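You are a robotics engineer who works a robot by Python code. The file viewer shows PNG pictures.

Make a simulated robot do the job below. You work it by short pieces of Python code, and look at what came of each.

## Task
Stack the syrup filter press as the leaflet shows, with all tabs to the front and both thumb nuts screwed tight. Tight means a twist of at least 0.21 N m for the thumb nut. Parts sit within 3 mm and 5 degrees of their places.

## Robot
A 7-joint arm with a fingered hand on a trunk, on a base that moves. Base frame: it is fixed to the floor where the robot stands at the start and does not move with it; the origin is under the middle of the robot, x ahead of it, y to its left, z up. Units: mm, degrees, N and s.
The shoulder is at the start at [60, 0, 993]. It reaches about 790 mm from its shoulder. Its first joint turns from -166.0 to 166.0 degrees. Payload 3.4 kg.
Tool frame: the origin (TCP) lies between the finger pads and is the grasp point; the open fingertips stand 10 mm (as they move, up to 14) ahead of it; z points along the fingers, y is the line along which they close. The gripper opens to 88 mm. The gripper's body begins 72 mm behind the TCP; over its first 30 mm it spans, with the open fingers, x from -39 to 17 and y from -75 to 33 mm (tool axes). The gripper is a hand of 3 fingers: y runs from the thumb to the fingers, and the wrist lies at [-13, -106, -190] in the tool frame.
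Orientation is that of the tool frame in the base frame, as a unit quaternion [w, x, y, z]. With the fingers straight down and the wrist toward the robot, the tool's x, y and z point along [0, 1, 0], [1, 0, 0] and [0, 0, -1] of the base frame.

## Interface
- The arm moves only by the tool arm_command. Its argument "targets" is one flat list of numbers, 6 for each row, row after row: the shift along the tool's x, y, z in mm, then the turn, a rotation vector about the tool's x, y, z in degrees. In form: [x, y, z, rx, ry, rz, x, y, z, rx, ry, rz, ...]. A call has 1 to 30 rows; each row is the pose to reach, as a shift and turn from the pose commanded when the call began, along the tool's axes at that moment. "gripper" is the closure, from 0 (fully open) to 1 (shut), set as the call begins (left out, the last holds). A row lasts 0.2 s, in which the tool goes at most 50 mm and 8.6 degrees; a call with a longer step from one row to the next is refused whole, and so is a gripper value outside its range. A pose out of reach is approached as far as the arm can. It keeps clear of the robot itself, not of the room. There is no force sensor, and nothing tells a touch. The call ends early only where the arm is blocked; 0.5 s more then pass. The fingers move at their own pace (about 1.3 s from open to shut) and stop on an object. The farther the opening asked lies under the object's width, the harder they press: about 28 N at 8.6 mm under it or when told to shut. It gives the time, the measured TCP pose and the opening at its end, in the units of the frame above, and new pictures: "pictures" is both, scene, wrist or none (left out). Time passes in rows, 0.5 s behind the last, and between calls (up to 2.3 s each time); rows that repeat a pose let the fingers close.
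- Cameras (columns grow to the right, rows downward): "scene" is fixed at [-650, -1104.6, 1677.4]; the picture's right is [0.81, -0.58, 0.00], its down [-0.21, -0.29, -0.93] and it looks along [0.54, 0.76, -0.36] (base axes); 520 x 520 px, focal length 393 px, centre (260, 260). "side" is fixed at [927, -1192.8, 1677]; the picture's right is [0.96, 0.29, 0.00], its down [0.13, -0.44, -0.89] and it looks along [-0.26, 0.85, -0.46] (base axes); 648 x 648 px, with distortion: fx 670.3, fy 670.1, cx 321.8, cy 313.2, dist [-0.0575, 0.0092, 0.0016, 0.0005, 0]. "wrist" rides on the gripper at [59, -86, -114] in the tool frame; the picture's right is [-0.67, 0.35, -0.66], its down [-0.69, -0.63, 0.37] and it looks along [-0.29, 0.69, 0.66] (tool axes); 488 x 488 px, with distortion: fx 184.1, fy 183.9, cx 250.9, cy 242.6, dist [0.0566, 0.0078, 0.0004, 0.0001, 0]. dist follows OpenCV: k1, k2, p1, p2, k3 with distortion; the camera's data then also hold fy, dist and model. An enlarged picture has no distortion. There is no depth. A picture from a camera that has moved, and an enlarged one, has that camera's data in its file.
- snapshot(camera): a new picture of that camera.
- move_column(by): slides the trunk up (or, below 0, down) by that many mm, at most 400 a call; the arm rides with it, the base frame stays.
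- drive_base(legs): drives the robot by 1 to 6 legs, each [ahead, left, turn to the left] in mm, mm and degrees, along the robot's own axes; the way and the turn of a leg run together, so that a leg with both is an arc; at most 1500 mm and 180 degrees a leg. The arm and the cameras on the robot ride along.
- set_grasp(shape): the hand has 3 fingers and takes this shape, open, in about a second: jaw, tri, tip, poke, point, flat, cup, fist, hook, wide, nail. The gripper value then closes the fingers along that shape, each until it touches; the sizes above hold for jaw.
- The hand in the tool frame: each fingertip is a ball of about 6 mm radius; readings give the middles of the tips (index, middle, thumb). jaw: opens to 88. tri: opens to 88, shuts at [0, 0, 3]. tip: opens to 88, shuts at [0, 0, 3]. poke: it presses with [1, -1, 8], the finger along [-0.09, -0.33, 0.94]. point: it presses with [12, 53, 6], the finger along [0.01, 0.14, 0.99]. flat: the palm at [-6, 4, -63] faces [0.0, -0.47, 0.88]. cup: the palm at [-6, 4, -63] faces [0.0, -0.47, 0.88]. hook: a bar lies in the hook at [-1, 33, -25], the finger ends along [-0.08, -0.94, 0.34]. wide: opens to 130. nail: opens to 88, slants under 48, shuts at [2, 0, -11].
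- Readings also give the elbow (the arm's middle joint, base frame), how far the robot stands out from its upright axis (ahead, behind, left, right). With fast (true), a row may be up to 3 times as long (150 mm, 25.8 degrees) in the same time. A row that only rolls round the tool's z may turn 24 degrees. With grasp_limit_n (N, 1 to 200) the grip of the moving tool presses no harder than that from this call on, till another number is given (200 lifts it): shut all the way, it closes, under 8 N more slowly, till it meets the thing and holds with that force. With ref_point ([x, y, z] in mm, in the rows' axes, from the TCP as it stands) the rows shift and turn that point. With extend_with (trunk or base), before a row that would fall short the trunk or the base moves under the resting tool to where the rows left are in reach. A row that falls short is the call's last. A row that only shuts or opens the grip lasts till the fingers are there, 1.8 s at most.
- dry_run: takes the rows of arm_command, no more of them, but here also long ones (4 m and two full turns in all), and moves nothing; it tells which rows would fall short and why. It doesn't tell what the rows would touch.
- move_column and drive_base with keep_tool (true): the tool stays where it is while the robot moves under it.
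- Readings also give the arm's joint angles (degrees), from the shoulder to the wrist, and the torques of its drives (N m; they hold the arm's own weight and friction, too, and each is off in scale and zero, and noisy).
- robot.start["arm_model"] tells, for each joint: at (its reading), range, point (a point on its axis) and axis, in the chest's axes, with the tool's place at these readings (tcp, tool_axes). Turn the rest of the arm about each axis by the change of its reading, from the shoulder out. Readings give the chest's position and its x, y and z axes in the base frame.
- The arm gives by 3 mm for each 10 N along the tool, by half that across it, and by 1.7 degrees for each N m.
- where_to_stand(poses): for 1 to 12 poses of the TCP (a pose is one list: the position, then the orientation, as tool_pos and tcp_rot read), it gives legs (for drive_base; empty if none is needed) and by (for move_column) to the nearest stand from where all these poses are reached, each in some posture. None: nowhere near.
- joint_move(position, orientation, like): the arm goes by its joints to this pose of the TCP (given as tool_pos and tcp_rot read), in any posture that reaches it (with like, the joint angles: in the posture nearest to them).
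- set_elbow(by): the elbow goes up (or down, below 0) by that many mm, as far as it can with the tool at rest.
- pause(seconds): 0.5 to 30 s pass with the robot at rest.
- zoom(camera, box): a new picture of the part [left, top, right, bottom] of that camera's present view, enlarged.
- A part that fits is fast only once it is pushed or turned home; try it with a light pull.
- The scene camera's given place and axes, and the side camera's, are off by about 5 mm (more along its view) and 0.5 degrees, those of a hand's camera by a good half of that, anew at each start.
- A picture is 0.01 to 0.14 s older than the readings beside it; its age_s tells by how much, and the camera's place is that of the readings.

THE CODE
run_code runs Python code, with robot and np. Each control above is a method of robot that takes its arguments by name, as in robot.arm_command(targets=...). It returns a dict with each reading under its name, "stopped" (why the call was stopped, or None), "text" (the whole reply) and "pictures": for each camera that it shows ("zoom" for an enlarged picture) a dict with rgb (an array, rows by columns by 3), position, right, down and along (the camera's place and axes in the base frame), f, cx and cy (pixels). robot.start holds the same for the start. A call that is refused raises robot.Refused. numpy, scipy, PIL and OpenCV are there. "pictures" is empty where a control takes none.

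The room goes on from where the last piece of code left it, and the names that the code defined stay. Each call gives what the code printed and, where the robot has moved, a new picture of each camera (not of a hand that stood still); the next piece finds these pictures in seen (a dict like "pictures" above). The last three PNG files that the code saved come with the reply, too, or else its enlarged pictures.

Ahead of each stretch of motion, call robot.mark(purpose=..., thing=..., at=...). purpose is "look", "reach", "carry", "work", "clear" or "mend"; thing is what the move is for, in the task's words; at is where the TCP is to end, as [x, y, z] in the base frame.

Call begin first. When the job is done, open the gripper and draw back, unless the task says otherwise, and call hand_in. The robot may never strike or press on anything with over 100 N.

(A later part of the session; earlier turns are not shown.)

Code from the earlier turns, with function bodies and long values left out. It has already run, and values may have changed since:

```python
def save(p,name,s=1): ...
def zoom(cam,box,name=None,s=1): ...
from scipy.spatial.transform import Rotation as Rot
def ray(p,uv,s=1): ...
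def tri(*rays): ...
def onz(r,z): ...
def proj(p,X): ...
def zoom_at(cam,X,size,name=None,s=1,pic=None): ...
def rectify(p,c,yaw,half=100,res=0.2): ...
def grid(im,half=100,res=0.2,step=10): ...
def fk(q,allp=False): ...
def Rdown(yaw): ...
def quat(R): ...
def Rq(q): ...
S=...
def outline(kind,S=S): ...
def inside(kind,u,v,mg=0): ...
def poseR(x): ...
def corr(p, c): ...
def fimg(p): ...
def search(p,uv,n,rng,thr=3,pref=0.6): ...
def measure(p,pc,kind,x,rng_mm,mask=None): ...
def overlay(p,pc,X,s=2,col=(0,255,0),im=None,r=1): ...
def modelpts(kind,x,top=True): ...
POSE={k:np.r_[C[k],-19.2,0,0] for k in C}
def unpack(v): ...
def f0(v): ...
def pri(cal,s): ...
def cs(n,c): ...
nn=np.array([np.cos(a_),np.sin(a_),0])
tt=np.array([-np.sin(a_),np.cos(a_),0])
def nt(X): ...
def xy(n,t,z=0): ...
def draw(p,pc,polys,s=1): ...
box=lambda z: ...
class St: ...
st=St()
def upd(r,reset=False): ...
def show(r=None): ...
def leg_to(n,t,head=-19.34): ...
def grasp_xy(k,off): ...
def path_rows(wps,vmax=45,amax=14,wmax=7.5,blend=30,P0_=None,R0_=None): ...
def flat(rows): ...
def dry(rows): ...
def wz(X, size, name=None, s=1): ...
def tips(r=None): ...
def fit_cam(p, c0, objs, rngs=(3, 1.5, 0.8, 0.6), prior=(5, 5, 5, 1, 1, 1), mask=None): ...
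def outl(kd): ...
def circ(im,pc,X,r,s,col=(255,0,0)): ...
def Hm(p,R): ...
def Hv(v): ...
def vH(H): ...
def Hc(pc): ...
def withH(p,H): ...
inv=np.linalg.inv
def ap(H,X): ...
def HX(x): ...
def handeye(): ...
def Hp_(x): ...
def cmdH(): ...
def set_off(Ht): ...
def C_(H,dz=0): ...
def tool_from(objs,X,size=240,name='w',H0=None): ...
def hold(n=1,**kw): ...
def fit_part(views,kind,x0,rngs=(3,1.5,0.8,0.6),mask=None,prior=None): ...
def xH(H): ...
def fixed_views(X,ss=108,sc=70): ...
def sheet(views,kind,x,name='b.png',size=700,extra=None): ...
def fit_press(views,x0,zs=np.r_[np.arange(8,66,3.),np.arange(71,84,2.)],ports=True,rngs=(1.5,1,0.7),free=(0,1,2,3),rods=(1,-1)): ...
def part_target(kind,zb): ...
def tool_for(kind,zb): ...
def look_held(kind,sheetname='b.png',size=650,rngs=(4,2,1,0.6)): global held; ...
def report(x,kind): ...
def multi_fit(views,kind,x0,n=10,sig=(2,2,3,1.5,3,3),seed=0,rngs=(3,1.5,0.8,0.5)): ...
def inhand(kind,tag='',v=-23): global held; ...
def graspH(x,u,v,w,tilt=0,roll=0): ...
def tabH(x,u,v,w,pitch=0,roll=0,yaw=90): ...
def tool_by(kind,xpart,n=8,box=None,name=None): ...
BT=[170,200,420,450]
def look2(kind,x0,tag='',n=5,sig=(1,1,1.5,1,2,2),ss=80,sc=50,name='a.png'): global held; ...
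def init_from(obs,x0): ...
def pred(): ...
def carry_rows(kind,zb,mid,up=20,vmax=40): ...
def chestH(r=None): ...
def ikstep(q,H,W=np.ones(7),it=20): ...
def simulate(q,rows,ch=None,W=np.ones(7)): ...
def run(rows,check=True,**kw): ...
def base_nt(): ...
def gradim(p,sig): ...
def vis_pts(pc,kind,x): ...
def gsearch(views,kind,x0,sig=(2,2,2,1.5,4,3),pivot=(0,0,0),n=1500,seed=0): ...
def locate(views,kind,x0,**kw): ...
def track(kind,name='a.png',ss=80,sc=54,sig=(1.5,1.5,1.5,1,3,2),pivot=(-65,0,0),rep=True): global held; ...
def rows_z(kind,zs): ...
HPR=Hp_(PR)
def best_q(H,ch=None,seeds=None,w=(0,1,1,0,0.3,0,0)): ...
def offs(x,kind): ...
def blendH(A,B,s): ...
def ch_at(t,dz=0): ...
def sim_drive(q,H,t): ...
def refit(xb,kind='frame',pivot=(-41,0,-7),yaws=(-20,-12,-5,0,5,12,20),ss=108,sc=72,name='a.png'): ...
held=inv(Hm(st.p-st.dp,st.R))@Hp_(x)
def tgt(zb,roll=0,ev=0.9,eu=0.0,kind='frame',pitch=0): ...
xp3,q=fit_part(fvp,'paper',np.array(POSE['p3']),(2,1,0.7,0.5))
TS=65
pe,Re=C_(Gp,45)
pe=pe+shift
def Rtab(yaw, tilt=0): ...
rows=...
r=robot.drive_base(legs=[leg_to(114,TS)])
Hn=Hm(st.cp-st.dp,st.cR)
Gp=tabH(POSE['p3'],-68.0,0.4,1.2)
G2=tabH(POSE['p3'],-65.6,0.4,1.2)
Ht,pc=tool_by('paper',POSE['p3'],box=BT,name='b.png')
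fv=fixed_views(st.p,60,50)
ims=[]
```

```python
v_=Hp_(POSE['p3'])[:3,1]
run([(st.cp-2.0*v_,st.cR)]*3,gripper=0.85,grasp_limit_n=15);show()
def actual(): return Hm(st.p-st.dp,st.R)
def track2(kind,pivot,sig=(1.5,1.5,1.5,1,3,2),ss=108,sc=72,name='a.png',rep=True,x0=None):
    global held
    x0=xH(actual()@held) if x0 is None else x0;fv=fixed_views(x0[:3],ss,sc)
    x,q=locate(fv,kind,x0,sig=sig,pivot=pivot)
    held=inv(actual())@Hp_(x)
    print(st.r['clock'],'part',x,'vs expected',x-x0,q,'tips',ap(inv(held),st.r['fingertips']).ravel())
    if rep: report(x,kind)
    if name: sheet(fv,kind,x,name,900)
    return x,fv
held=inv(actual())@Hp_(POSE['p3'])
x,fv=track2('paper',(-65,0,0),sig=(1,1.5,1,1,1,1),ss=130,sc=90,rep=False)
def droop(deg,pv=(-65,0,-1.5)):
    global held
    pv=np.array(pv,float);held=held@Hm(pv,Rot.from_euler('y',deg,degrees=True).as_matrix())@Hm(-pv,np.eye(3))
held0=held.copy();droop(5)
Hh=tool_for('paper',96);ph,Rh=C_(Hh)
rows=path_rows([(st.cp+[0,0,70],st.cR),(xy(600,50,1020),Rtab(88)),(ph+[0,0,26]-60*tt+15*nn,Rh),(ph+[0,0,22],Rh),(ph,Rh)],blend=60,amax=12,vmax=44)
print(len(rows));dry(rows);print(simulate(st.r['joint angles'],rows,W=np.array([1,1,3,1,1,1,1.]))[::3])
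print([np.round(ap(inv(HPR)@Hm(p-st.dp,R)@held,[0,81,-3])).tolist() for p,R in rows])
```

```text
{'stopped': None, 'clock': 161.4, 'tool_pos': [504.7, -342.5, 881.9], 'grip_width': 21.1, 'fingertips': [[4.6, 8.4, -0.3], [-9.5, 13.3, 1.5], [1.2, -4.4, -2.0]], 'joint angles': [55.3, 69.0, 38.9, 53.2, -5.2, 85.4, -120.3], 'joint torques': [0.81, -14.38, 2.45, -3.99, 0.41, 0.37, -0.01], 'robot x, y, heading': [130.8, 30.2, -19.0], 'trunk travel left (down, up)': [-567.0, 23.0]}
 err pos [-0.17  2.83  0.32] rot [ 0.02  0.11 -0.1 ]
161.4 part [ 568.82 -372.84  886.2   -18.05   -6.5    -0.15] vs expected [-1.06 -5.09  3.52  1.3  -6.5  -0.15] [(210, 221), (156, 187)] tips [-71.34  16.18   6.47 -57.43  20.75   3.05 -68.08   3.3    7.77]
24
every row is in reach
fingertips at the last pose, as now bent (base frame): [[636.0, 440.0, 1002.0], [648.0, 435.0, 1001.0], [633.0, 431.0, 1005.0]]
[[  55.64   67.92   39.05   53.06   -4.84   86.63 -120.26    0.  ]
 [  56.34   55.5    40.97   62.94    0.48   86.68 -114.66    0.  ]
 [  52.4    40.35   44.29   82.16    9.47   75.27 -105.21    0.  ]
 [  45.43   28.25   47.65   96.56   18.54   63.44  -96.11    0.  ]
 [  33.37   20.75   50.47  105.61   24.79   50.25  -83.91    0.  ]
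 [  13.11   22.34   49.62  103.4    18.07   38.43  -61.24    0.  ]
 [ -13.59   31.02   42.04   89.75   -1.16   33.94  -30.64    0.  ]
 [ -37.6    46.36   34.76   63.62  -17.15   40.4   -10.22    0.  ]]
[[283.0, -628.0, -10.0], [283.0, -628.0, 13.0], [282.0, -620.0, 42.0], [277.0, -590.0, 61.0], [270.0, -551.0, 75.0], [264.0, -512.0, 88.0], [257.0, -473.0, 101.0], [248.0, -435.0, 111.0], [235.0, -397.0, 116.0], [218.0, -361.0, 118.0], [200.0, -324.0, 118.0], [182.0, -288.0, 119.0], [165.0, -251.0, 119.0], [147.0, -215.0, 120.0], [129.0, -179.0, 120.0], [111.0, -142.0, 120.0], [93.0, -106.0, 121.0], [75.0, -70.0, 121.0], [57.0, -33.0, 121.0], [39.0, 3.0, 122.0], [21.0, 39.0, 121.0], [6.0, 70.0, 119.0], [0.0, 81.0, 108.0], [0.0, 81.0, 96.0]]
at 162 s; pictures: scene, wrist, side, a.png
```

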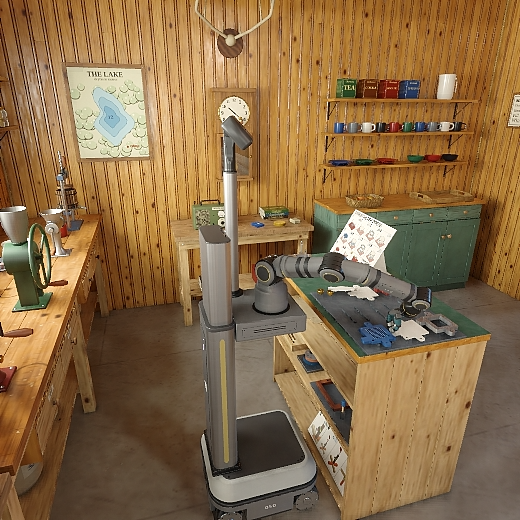

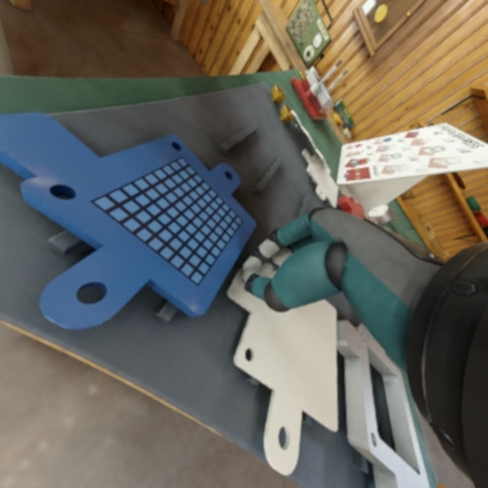

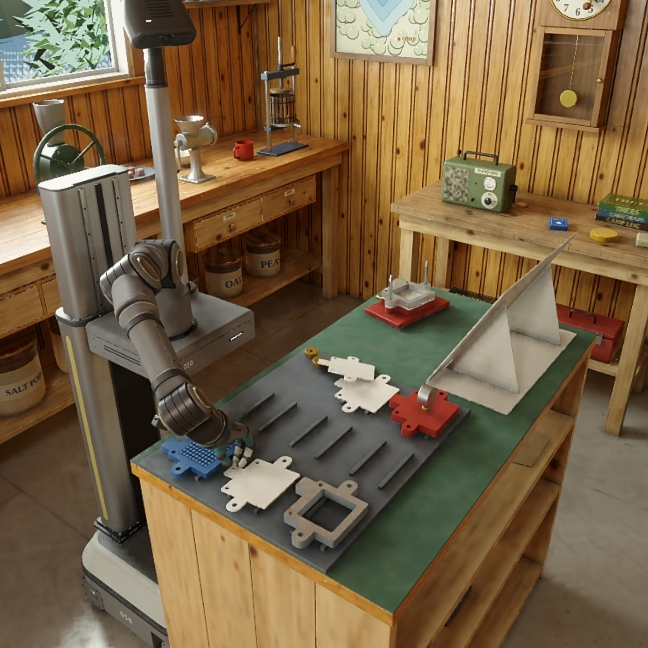

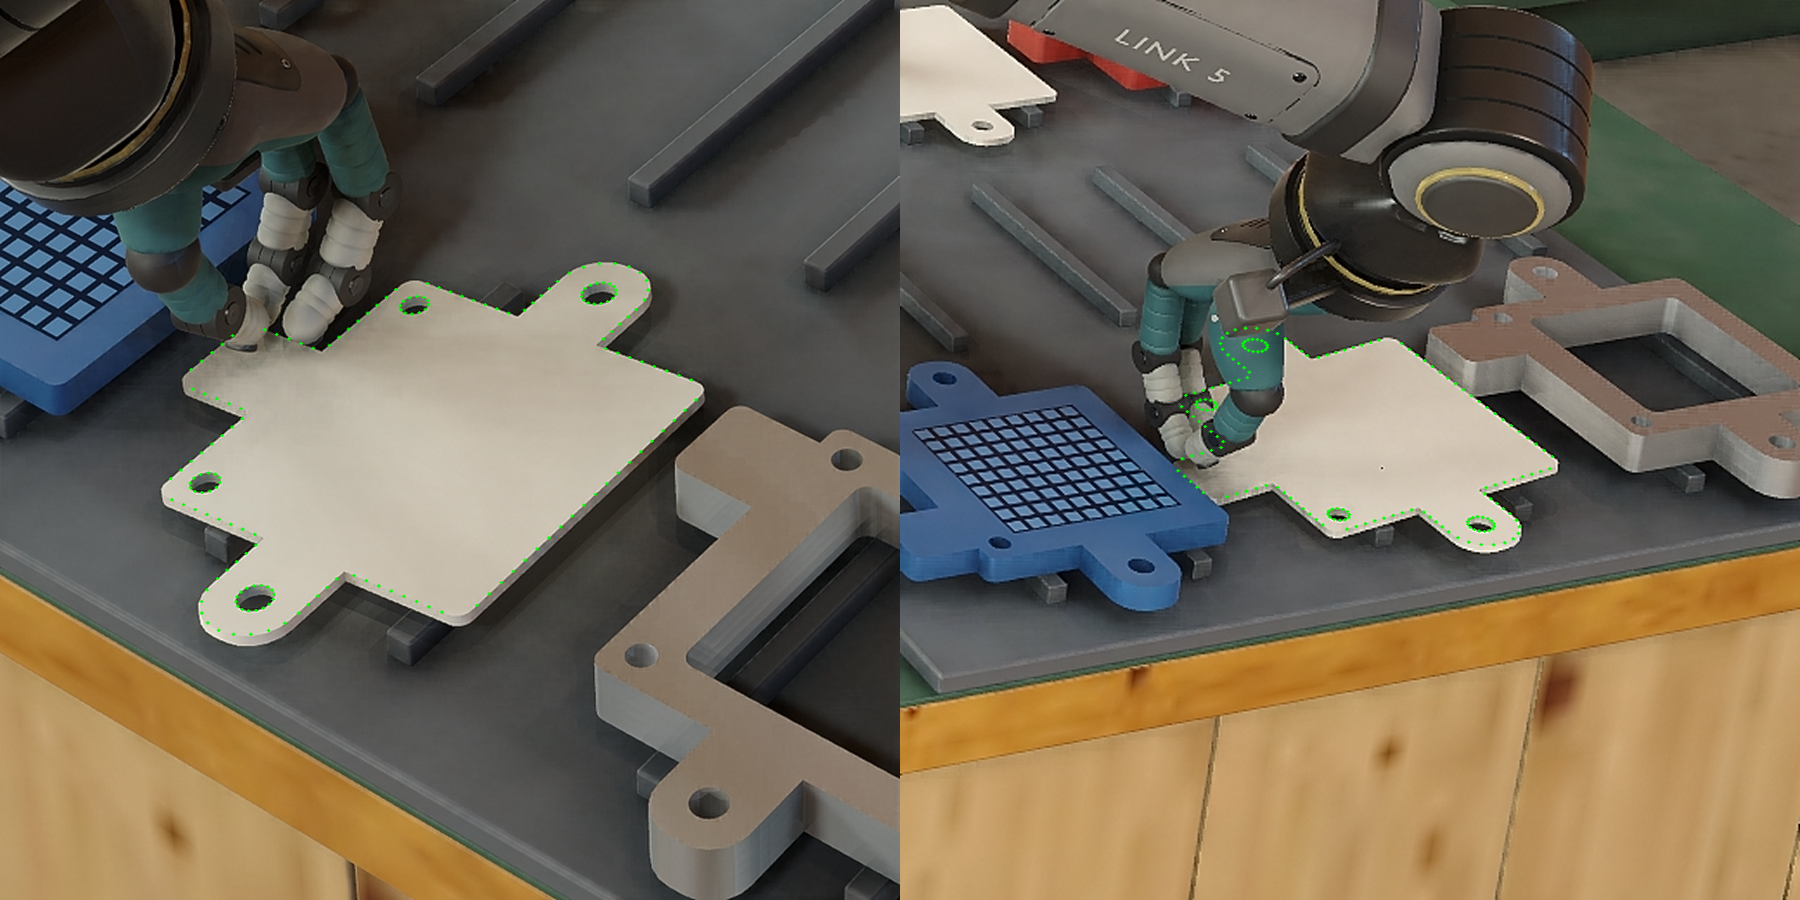

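```python
robot.mark(purpose='mend',thing='paper',at=[float(a) for a in st.cp])
run([(st.cp-3*v_-1.5*nn,st.cR)]*2,gripper=0.52);show()
fv=fixed_views(np.array(POSE['p3'][:3]),130,90)
xp3,q=locate(fv,'paper',np.r_[x[:2],882.7,x[3],0,0],sig=(1.5,2,1,1.5,2,1));print(xp3,xp3-POSE['p3'],q)
print(ap(inv(Hp_(xp3))@actual(),st.r['fingertips']))
fv=fixed_views(st.p,50,40)
ims=[]
for pc in fv:
    s=900/pc['rgb'].shape[0];im=overlay(pc,pc,ap(actual(),st.r['fingertips']),s,r=3);overlay(pc,pc,modelpts('paper',xp3),s,(255,0,255),im,r=1);ims.append(im)
save(np.hstack(ims),'c.png')
```

```text
{'stopped': None, 'clock': 162.6, 'tool_pos': [502.6, -345.4, 883.4], 'grip_width': 41.0, 'fingertips': [[5.2, 27.4, 2.9], [-9.5, 27.2, 3.2], [-0.3, -28.1, 2.1]], 'joint angles': [55.6, 69.1, 38.9, 53.1, -5.2, 85.6, -120.6], 'joint torques': [0.73, -14.46, 2.63, -4.23, 0.46, 0.42, 0.02], 'robot x, y, heading': [130.8, 30.2, -19.0], 'trunk travel left (down, up)': [-567.0, 23.0]}
 err pos [0.14 2.26 1.82] rot [ 0.02  0.11 -0.1 ]
[ 569.08 -373.76  882.7   -17.52   -0.02    0.01] [-0.81 -6.    0.02  1.83 -0.02  0.01] [(216, 228), (174, 191)]
[[-73.08  33.27   0.12]
 [-58.39  32.58  -0.21]
 [-69.45 -22.38   0.94]]
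at 163 s; pictures: scene, wrist, side, c.png
```

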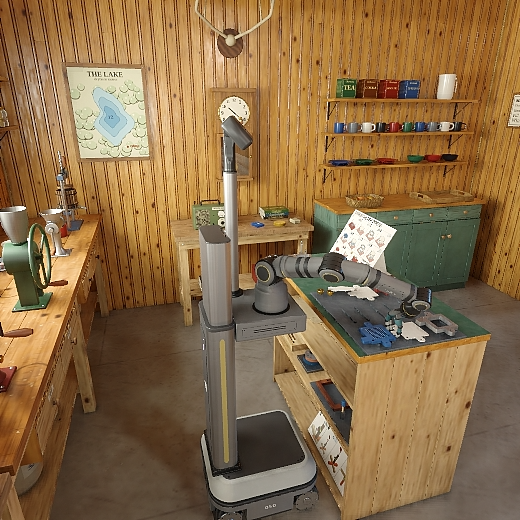

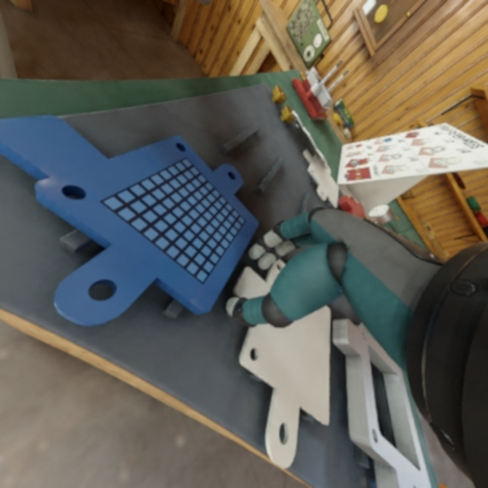

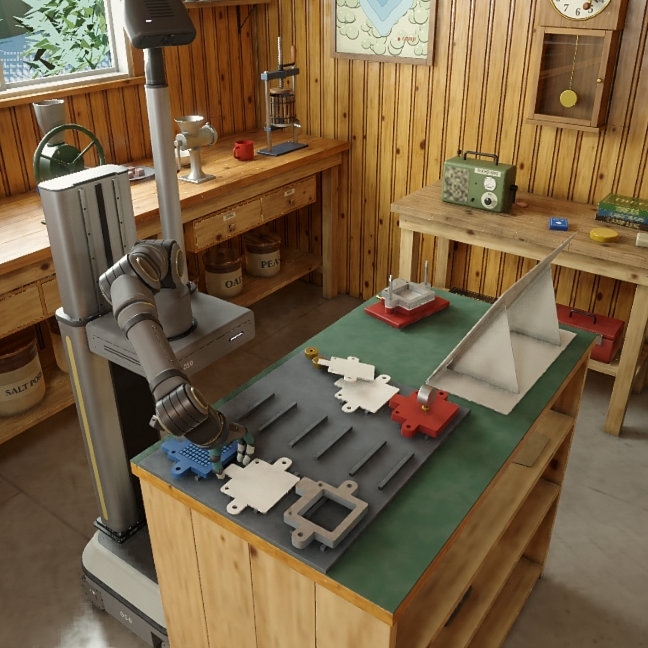

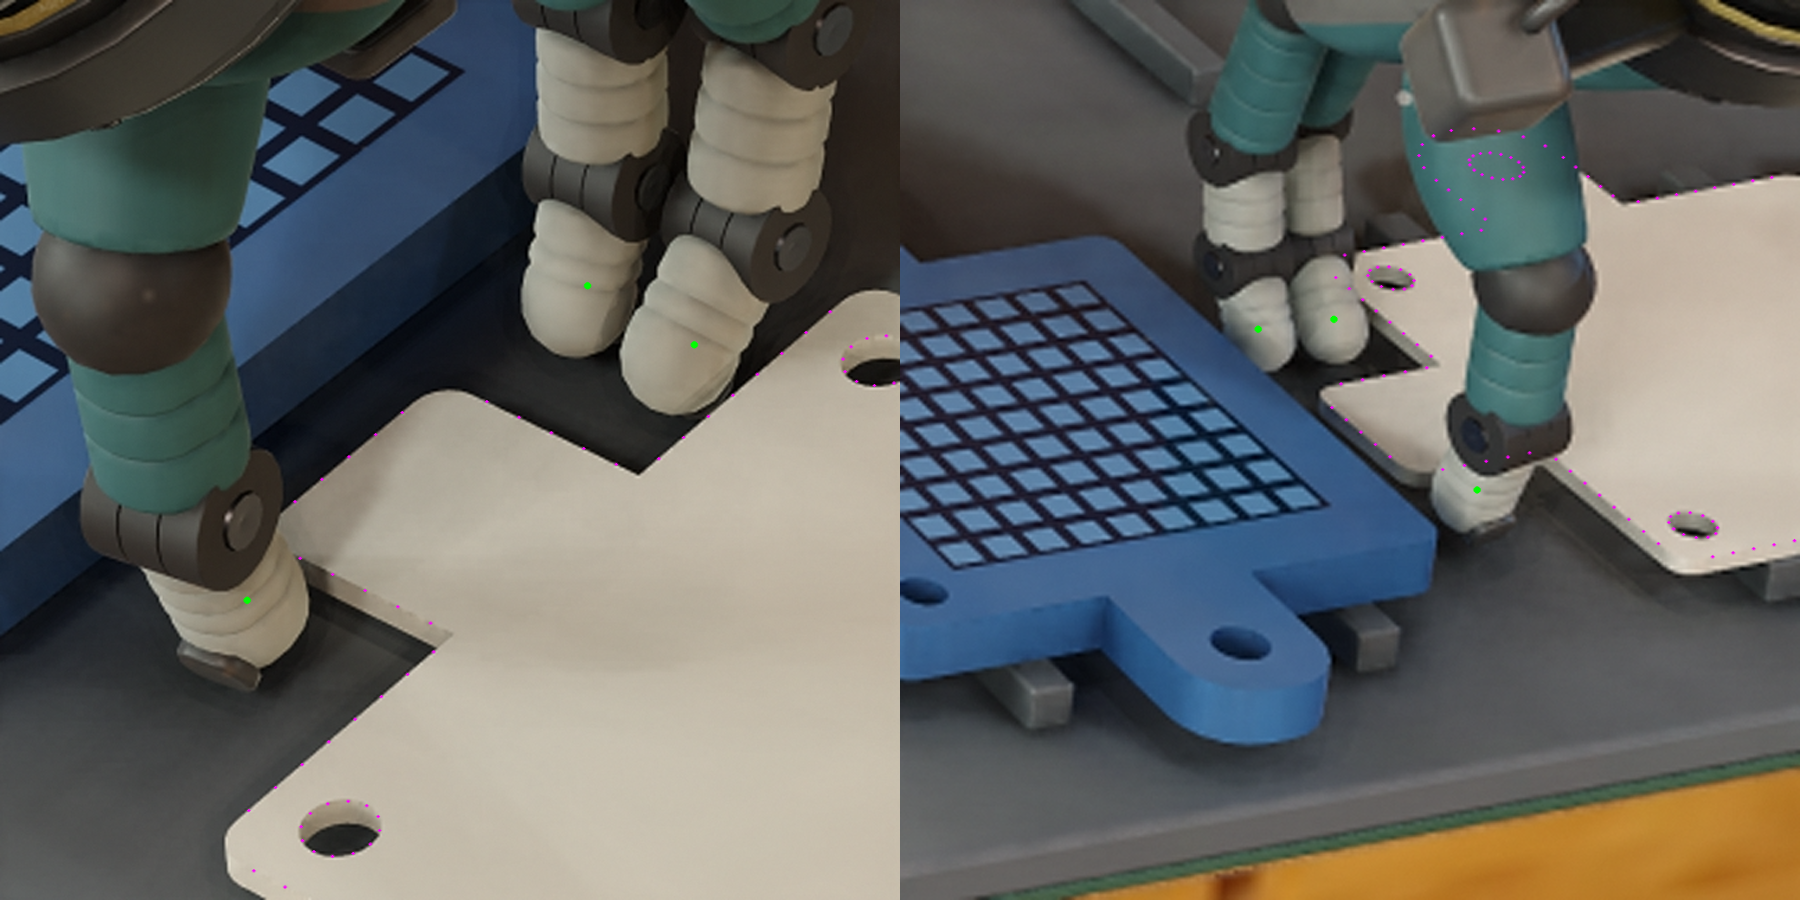

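```python
POSE['p3']=xp3*[1,1,1,1,0,0]
G=tabH(POSE['p3'],-67.0,0.2,2.0)
err=st.p-st.cp
p,R=C_(G);p=p-err*[1,1,0.8]
run([(p,R)]*2,gripper=0.65);show()
print(ap(inv(Hp_(xp3))@actual(),st.r['fingertips']))
Ht,pc=tool_by('paper',POSE['p3'],box=BT,name='b.png')
print(ap(inv(Hp_(POSE['p3']))@Ht,st.r['fingertips']))
def closeup(kind,xp,ss=40,sc=32,name='c.png',H=None,X=None):
    fv=fixed_views(st.p if X is None else X,ss,sc);ims=[]
    for pc in fv:
        s=900/pc['rgb'].shape[0];im=overlay(pc,pc,ap(actual() if H is None else H,st.r['fingertips']),s,r=3)
        if kind: overlay(pc,pc,modelpts(kind,xp),s,(255,0,255),im,r=1)
        ims.append(im)
    save(np.hstack(ims),name);return fv
fv=closeup('paper',xp3)
```

```text
{'stopped': None, 'clock': 163.5, 'tool_pos': [503.3, -351.2, 882.7], 'grip_width': 31.0, 'fingertips': [[5.6, 19.6, 2.9], [-9.2, 19.8, 3.3], [0.3, -19.0, 2.0]], 'joint angles': [53.9, 71.4, 38.5, 47.9, -6.1, 89.0, -122.3], 'joint torques': [0.83, -15.4, 2.48, -3.93, 0.45, 0.36, 0.0], 'robot x, y, heading': [130.8, 30.2, -19.0], 'trunk travel left (down, up)': [-567.0, 23.0]}
 err pos [0.79 2.26 1.75] rot [ 0.    0.   -0.08]
[[-71.95  20.    -0.58]
 [-57.15  20.18  -0.98]
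 [-66.71 -18.61   0.33]]
fit [(107, 128)] offset [-2.11  0.8  -3.35] [-0.23 -0.29  0.04]
[[-72.95  18.8   -1.23]
 [-58.15  18.99  -1.72]
 [-67.67 -19.8   -0.45]]
at 164 s; pictures: scene, wrist, side, b.png, c.png
```

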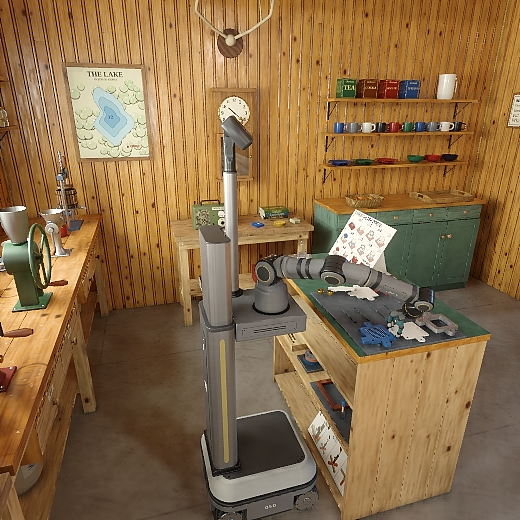

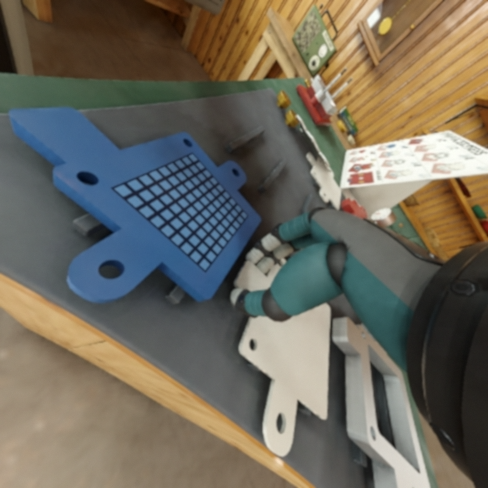

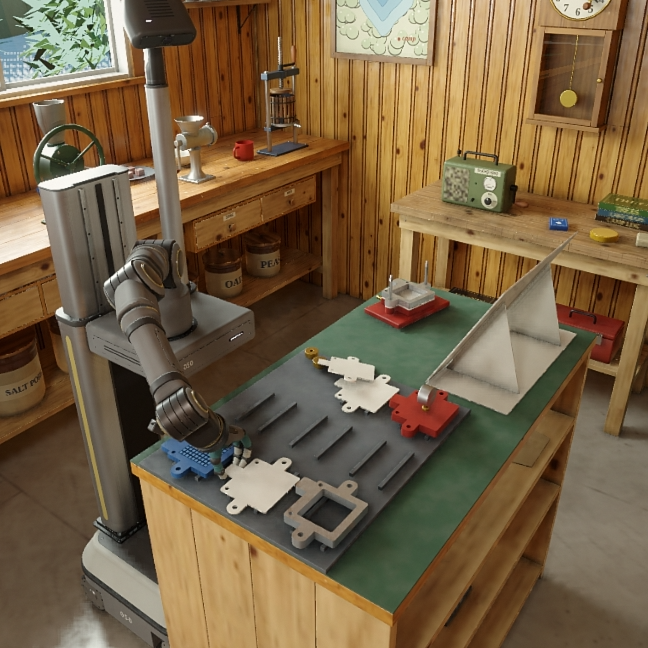

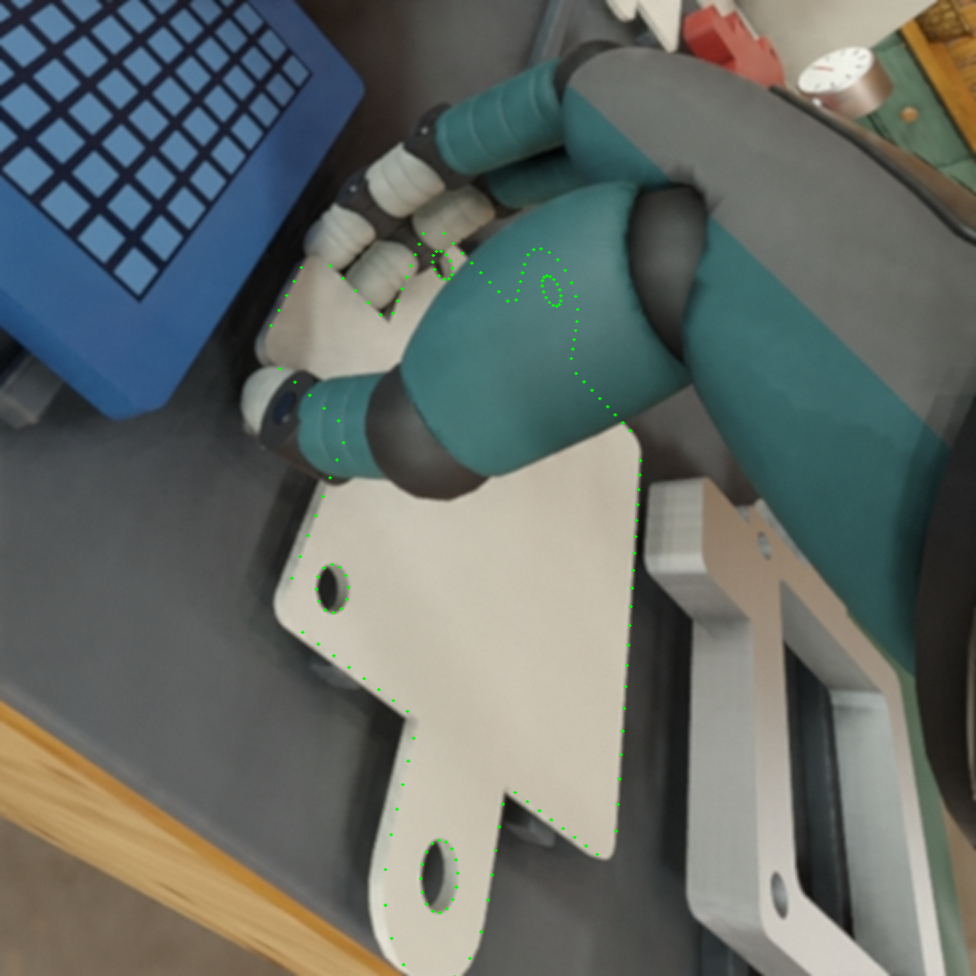

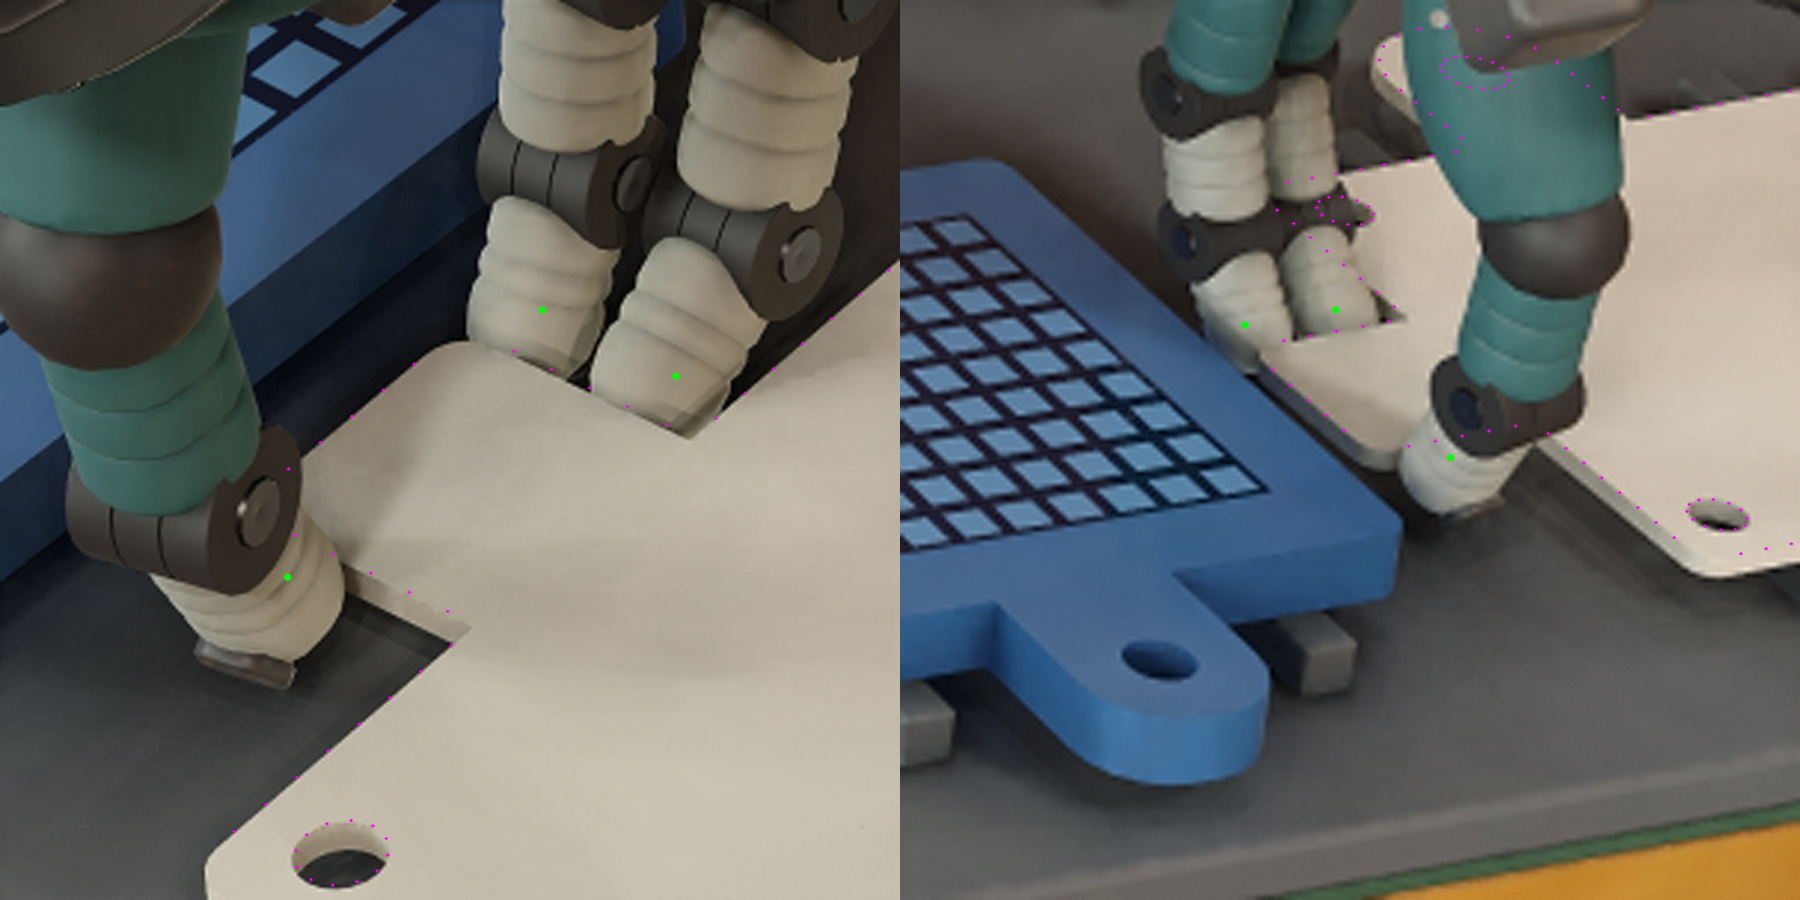

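```python
Hx=Hp_(POSE['p3'])
Rn=Rot.from_rotvec(np.radians(1.3)*Hx[:3,0]).as_matrix()@st.cR
run([(st.cp+[0,0,-1.2],Rn)]*2,gripper=0.76,grasp_limit_n=12);show()
held=inv(actual())@Hp_(POSE['p3'])
x,fv=track2('paper',(-65,0,0),sig=(1,1.5,1,1,2,1),ss=130,sc=90,rep=False,name=None)
fv=closeup('paper',x)
```

```text
{'stopped': None, 'clock': 164.6, 'tool_pos': [503.0, -351.1, 881.4], 'grip_width': 25.0, 'fingertips': [[5.4, 18.7, 3.1], [-8.3, 18.3, 2.6], [0.0, -17.2, 2.3]], 'joint angles': [53.5, 72.7, 38.6, 46.0, -5.8, 90.4, -122.6], 'joint torques': [0.87, -14.76, 2.28, -4.08, 0.47, 0.43, 0.0], 'robot x, y, heading': [130.8, 30.2, -19.0], 'trunk travel left (down, up)': [-567.0, 23.0]}
 err pos [0.49 2.36 1.65] rot [-0.11  0.22  0.03]
164.6 part [ 568.84 -373.92  883.09  -16.98   -0.76   -0.02] vs expected [-0.25 -0.16  0.38  0.54 -0.76 -0.02] [(213, 225), (171, 201)] tips [-71.76  20.06  -1.14 -58.06  19.53  -0.87 -66.68 -15.9   -1.14]
at 165 s; pictures: scene, wrist, side, c.png
```

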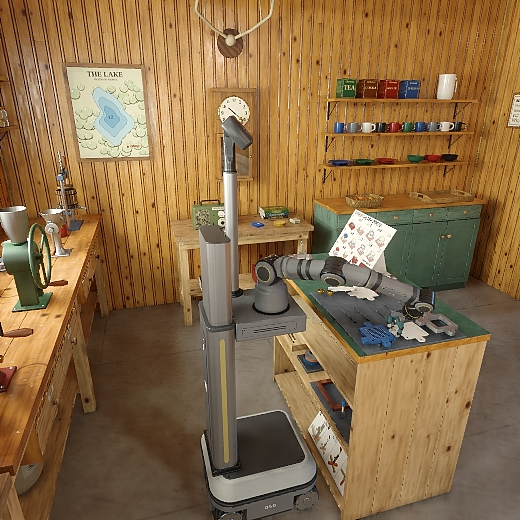

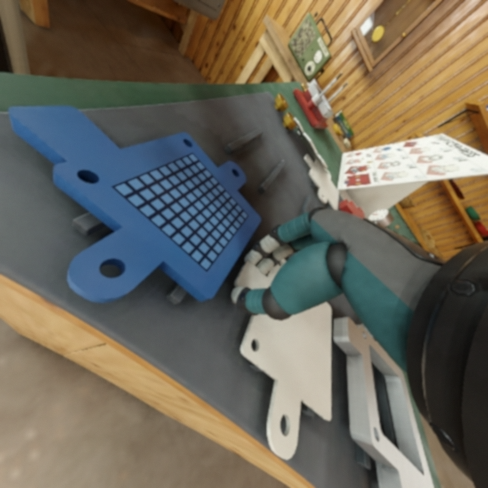

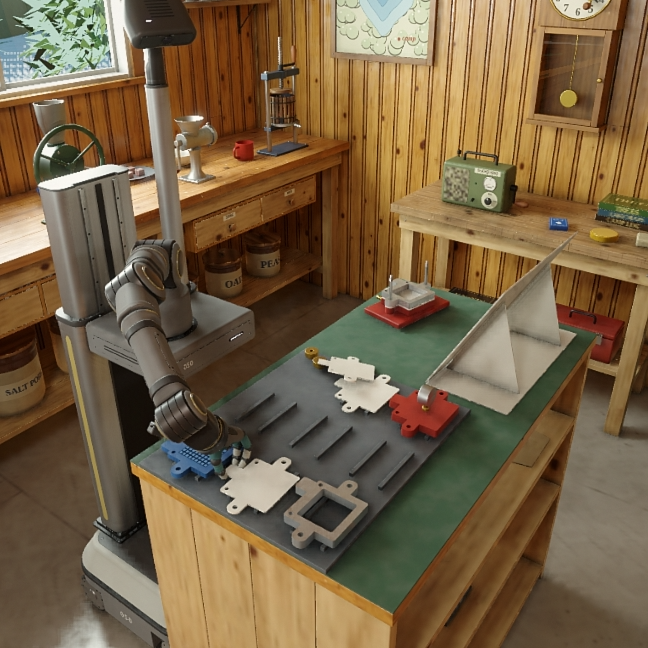

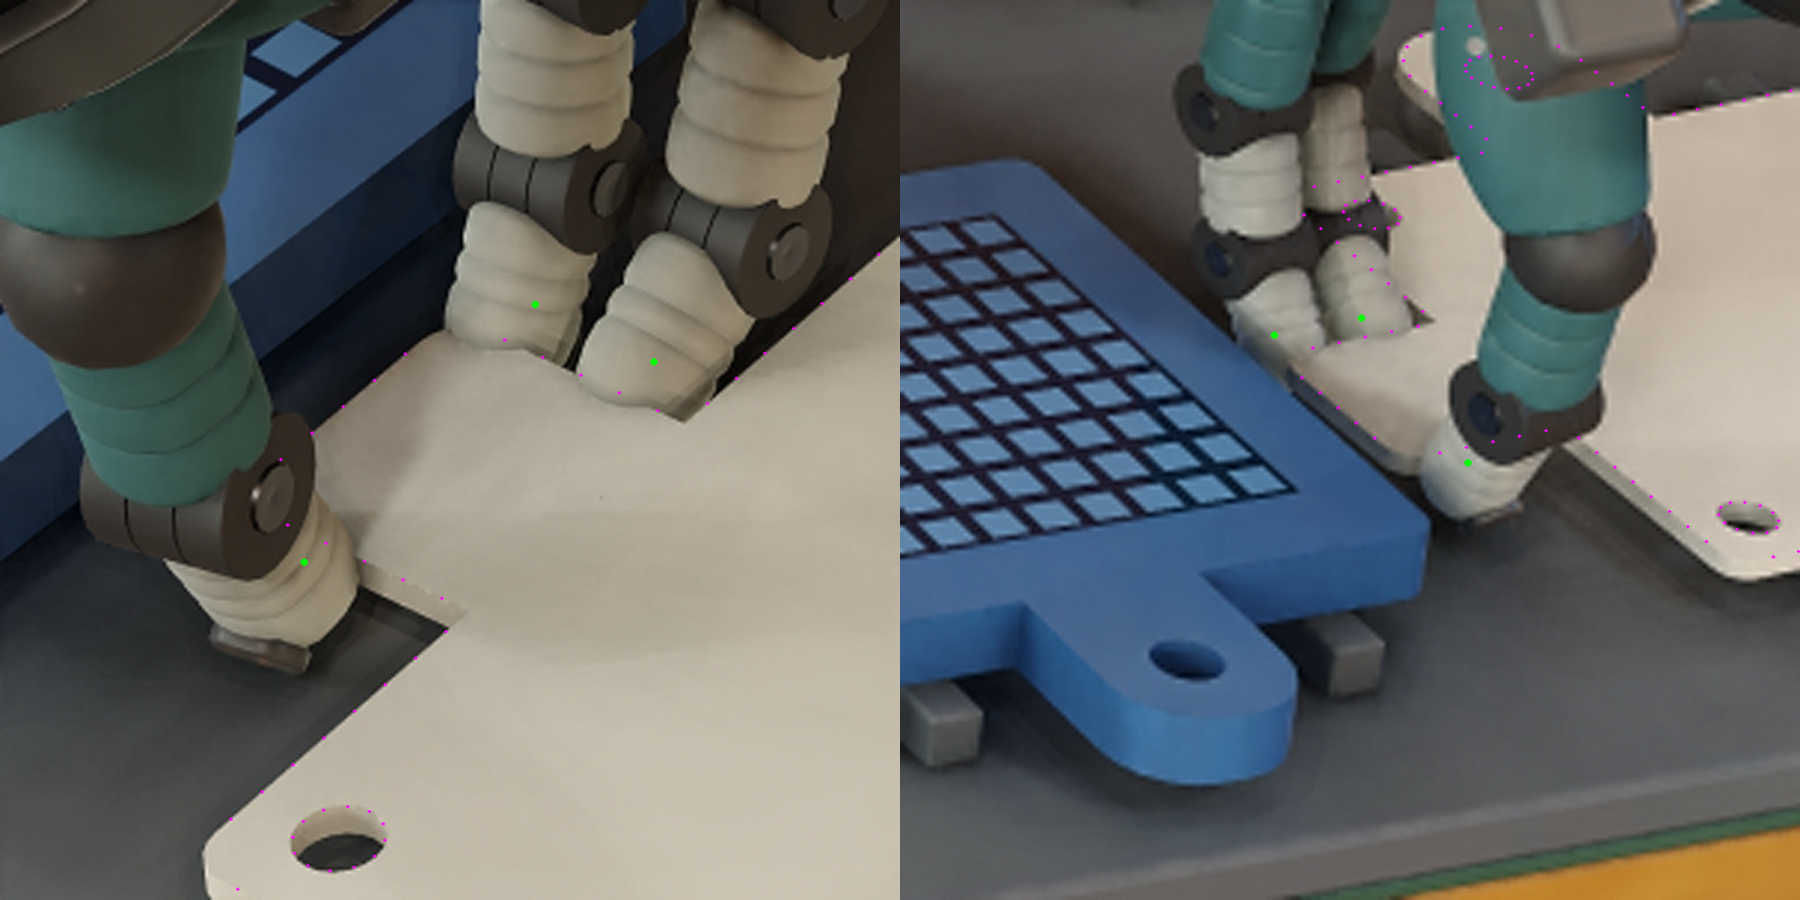

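```python
held0=held.copy();droop(5.5)
Hh=tool_for('paper',97);ph,Rh=C_(Hh);ph=ph-[0.3,1.5,1.0]
rows=path_rows([(st.cp+[0,0,70]+8*tt,st.cR),(xy(600,50,1020),Rtab(88)),(ph+[0,0,26]-60*tt+15*nn,Rh),(ph+[0,0,22],Rh),(ph,Rh)],blend=60,amax=12,vmax=44)
robot.mark(purpose='carry',thing='paper',at=[float(a) for a in C_(tool_for('paper',19))[0]])
run(rows);show()
x,fv=track2('paper',(-65,0,0),sig=(1.5,1.5,1.5,1,3,2))
```

```text
{'stopped': None, 'clock': 170.4, 'tool_pos': [631.9, 422.7, 998.2], 'grip_width': 23.8, 'fingertips': [[3.9, 17.0, 3.0], [-8.3, 18.3, 2.6], [0.0, -17.2, 2.3]], 'joint angles': [-44.0, 44.4, 25.1, 68.7, -15.7, 32.1, -11.0], 'joint torques': [1.15, -14.23, 1.84, -5.34, 0.14, -0.61, -0.05], 'robot x, y, heading': [130.8, 30.2, -19.0], 'trunk travel left (down, up)': [-567.0, 23.0]}
 err pos [0.88 1.94 1.71] rot [0.16 0.09 0.14]
170.4 part [690.28 381.73 993.6  -32.91   4.93   0.69] vs expected [-0.12 -2.25 -5.37 -0.82  4.77  0.6 ] [(206, 222), (170, 194)] tips [-71.75  19.26  -2.41 -59.79  20.64  -0.03 -67.71 -14.92  -1.42]
underside holes off the rods: L [ 1.97 -1.08 92.98] R [ 0.21 -1.06 91.34] ypr [-0.68  4.93  0.69]
at 170 s; pictures: scene, wrist, side, a.png
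```

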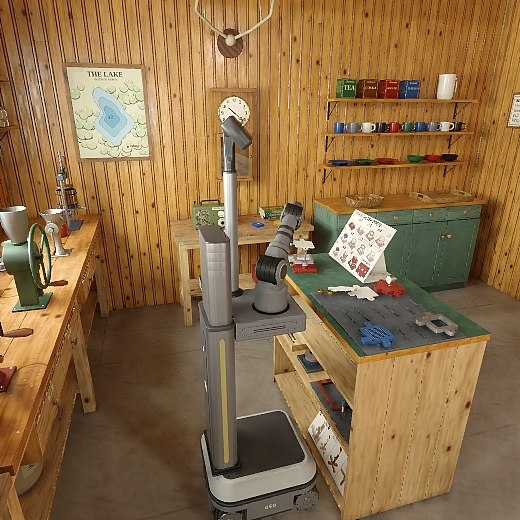

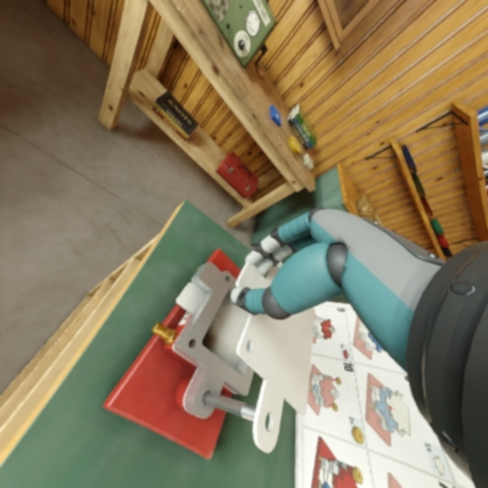

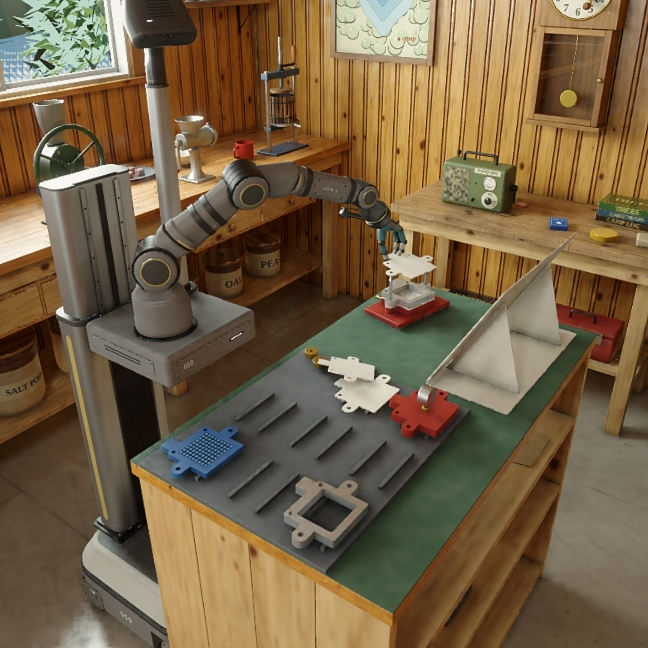

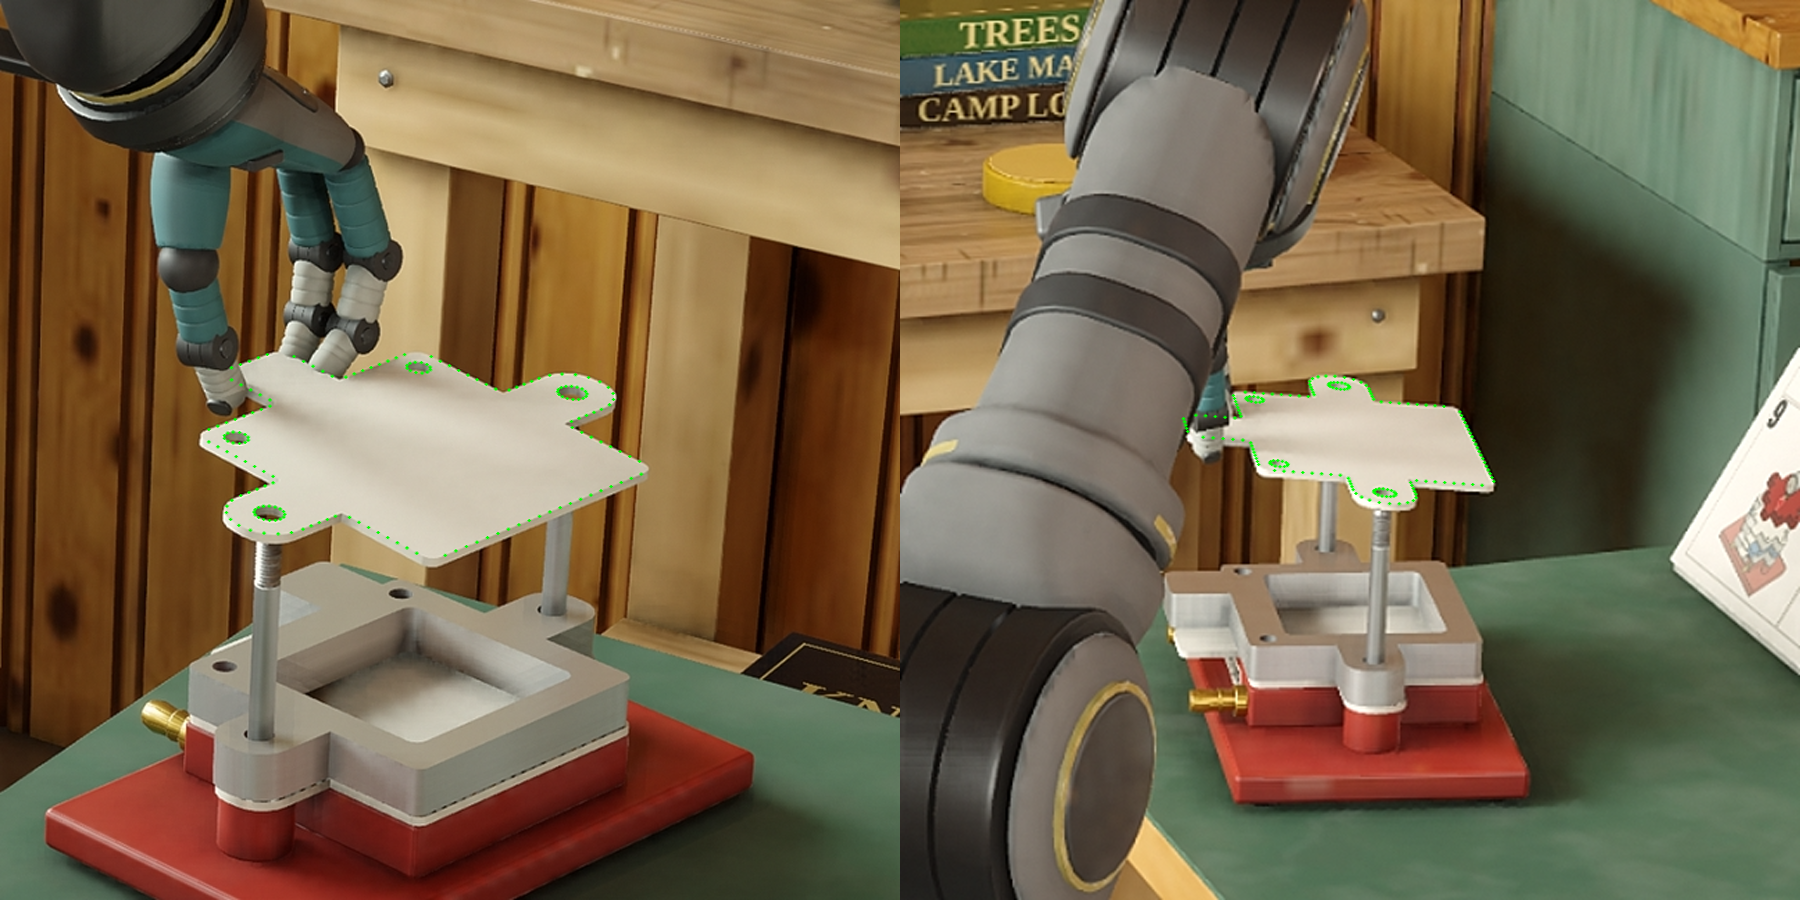

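```python
def tg(kind,zb,pitch=0,roll=0,du=0,dv=0,dyaw=0):
    H=HPR@Hm([du,dv,zb],Rot.from_euler('zyx',[dyaw,pitch,roll],degrees=True).as_matrix())@Hm([0,0,S['t_'+kind]],np.eye(3))@inv(held)
    return (H[:3,3]+st.dp-(st.p-st.cp),H[:3,:3]@st.R.T@st.cR)
run([tg('paper',91.5,3),tg('paper',89.5,2.5),tg('paper',86,2),tg('paper',80,2)]);show()
x,fv=track2('paper',(-65,0,0),sig=(1,1,1,1,3,2))
```

```text
{'stopped': None, 'clock': 171.7, 'tool_pos': [629.4, 425.2, 981.5], 'grip_width': 23.8, 'fingertips': [[3.9, 17.0, 3.0], [-8.3, 18.3, 2.6], [0.0, -17.2, 2.3]], 'joint angles': [-47.2, 44.8, 22.0, 69.9, -18.8, 30.1, -8.9], 'joint torques': [0.48, -14.36, 1.43, -5.39, -0.03, -0.66, 0.03], 'robot x, y, heading': [130.8, 30.2, -19.0], 'trunk travel left (down, up)': [-567.0, 23.0]}
 err pos [-0.49  3.36  0.66] rot [-0.16 -0.08  0.01]
171.7 part [688.93 383.79 980.75 -32.31   2.21  -0.15] vs expected [ 0.55 -0.81 -0.04  0.06  0.53  0.02] [(195, 219), (178, 199)] tips [-72.6   19.72  -3.07 -60.66  21.09  -0.58 -68.61 -14.46  -2.03]
underside holes off the rods: L [-0.92 -0.1  79.12] R [-1.1  -0.1  79.48] ypr [-0.08  2.21 -0.15]
at 172 s; pictures: scene, wrist, side, a.png
```

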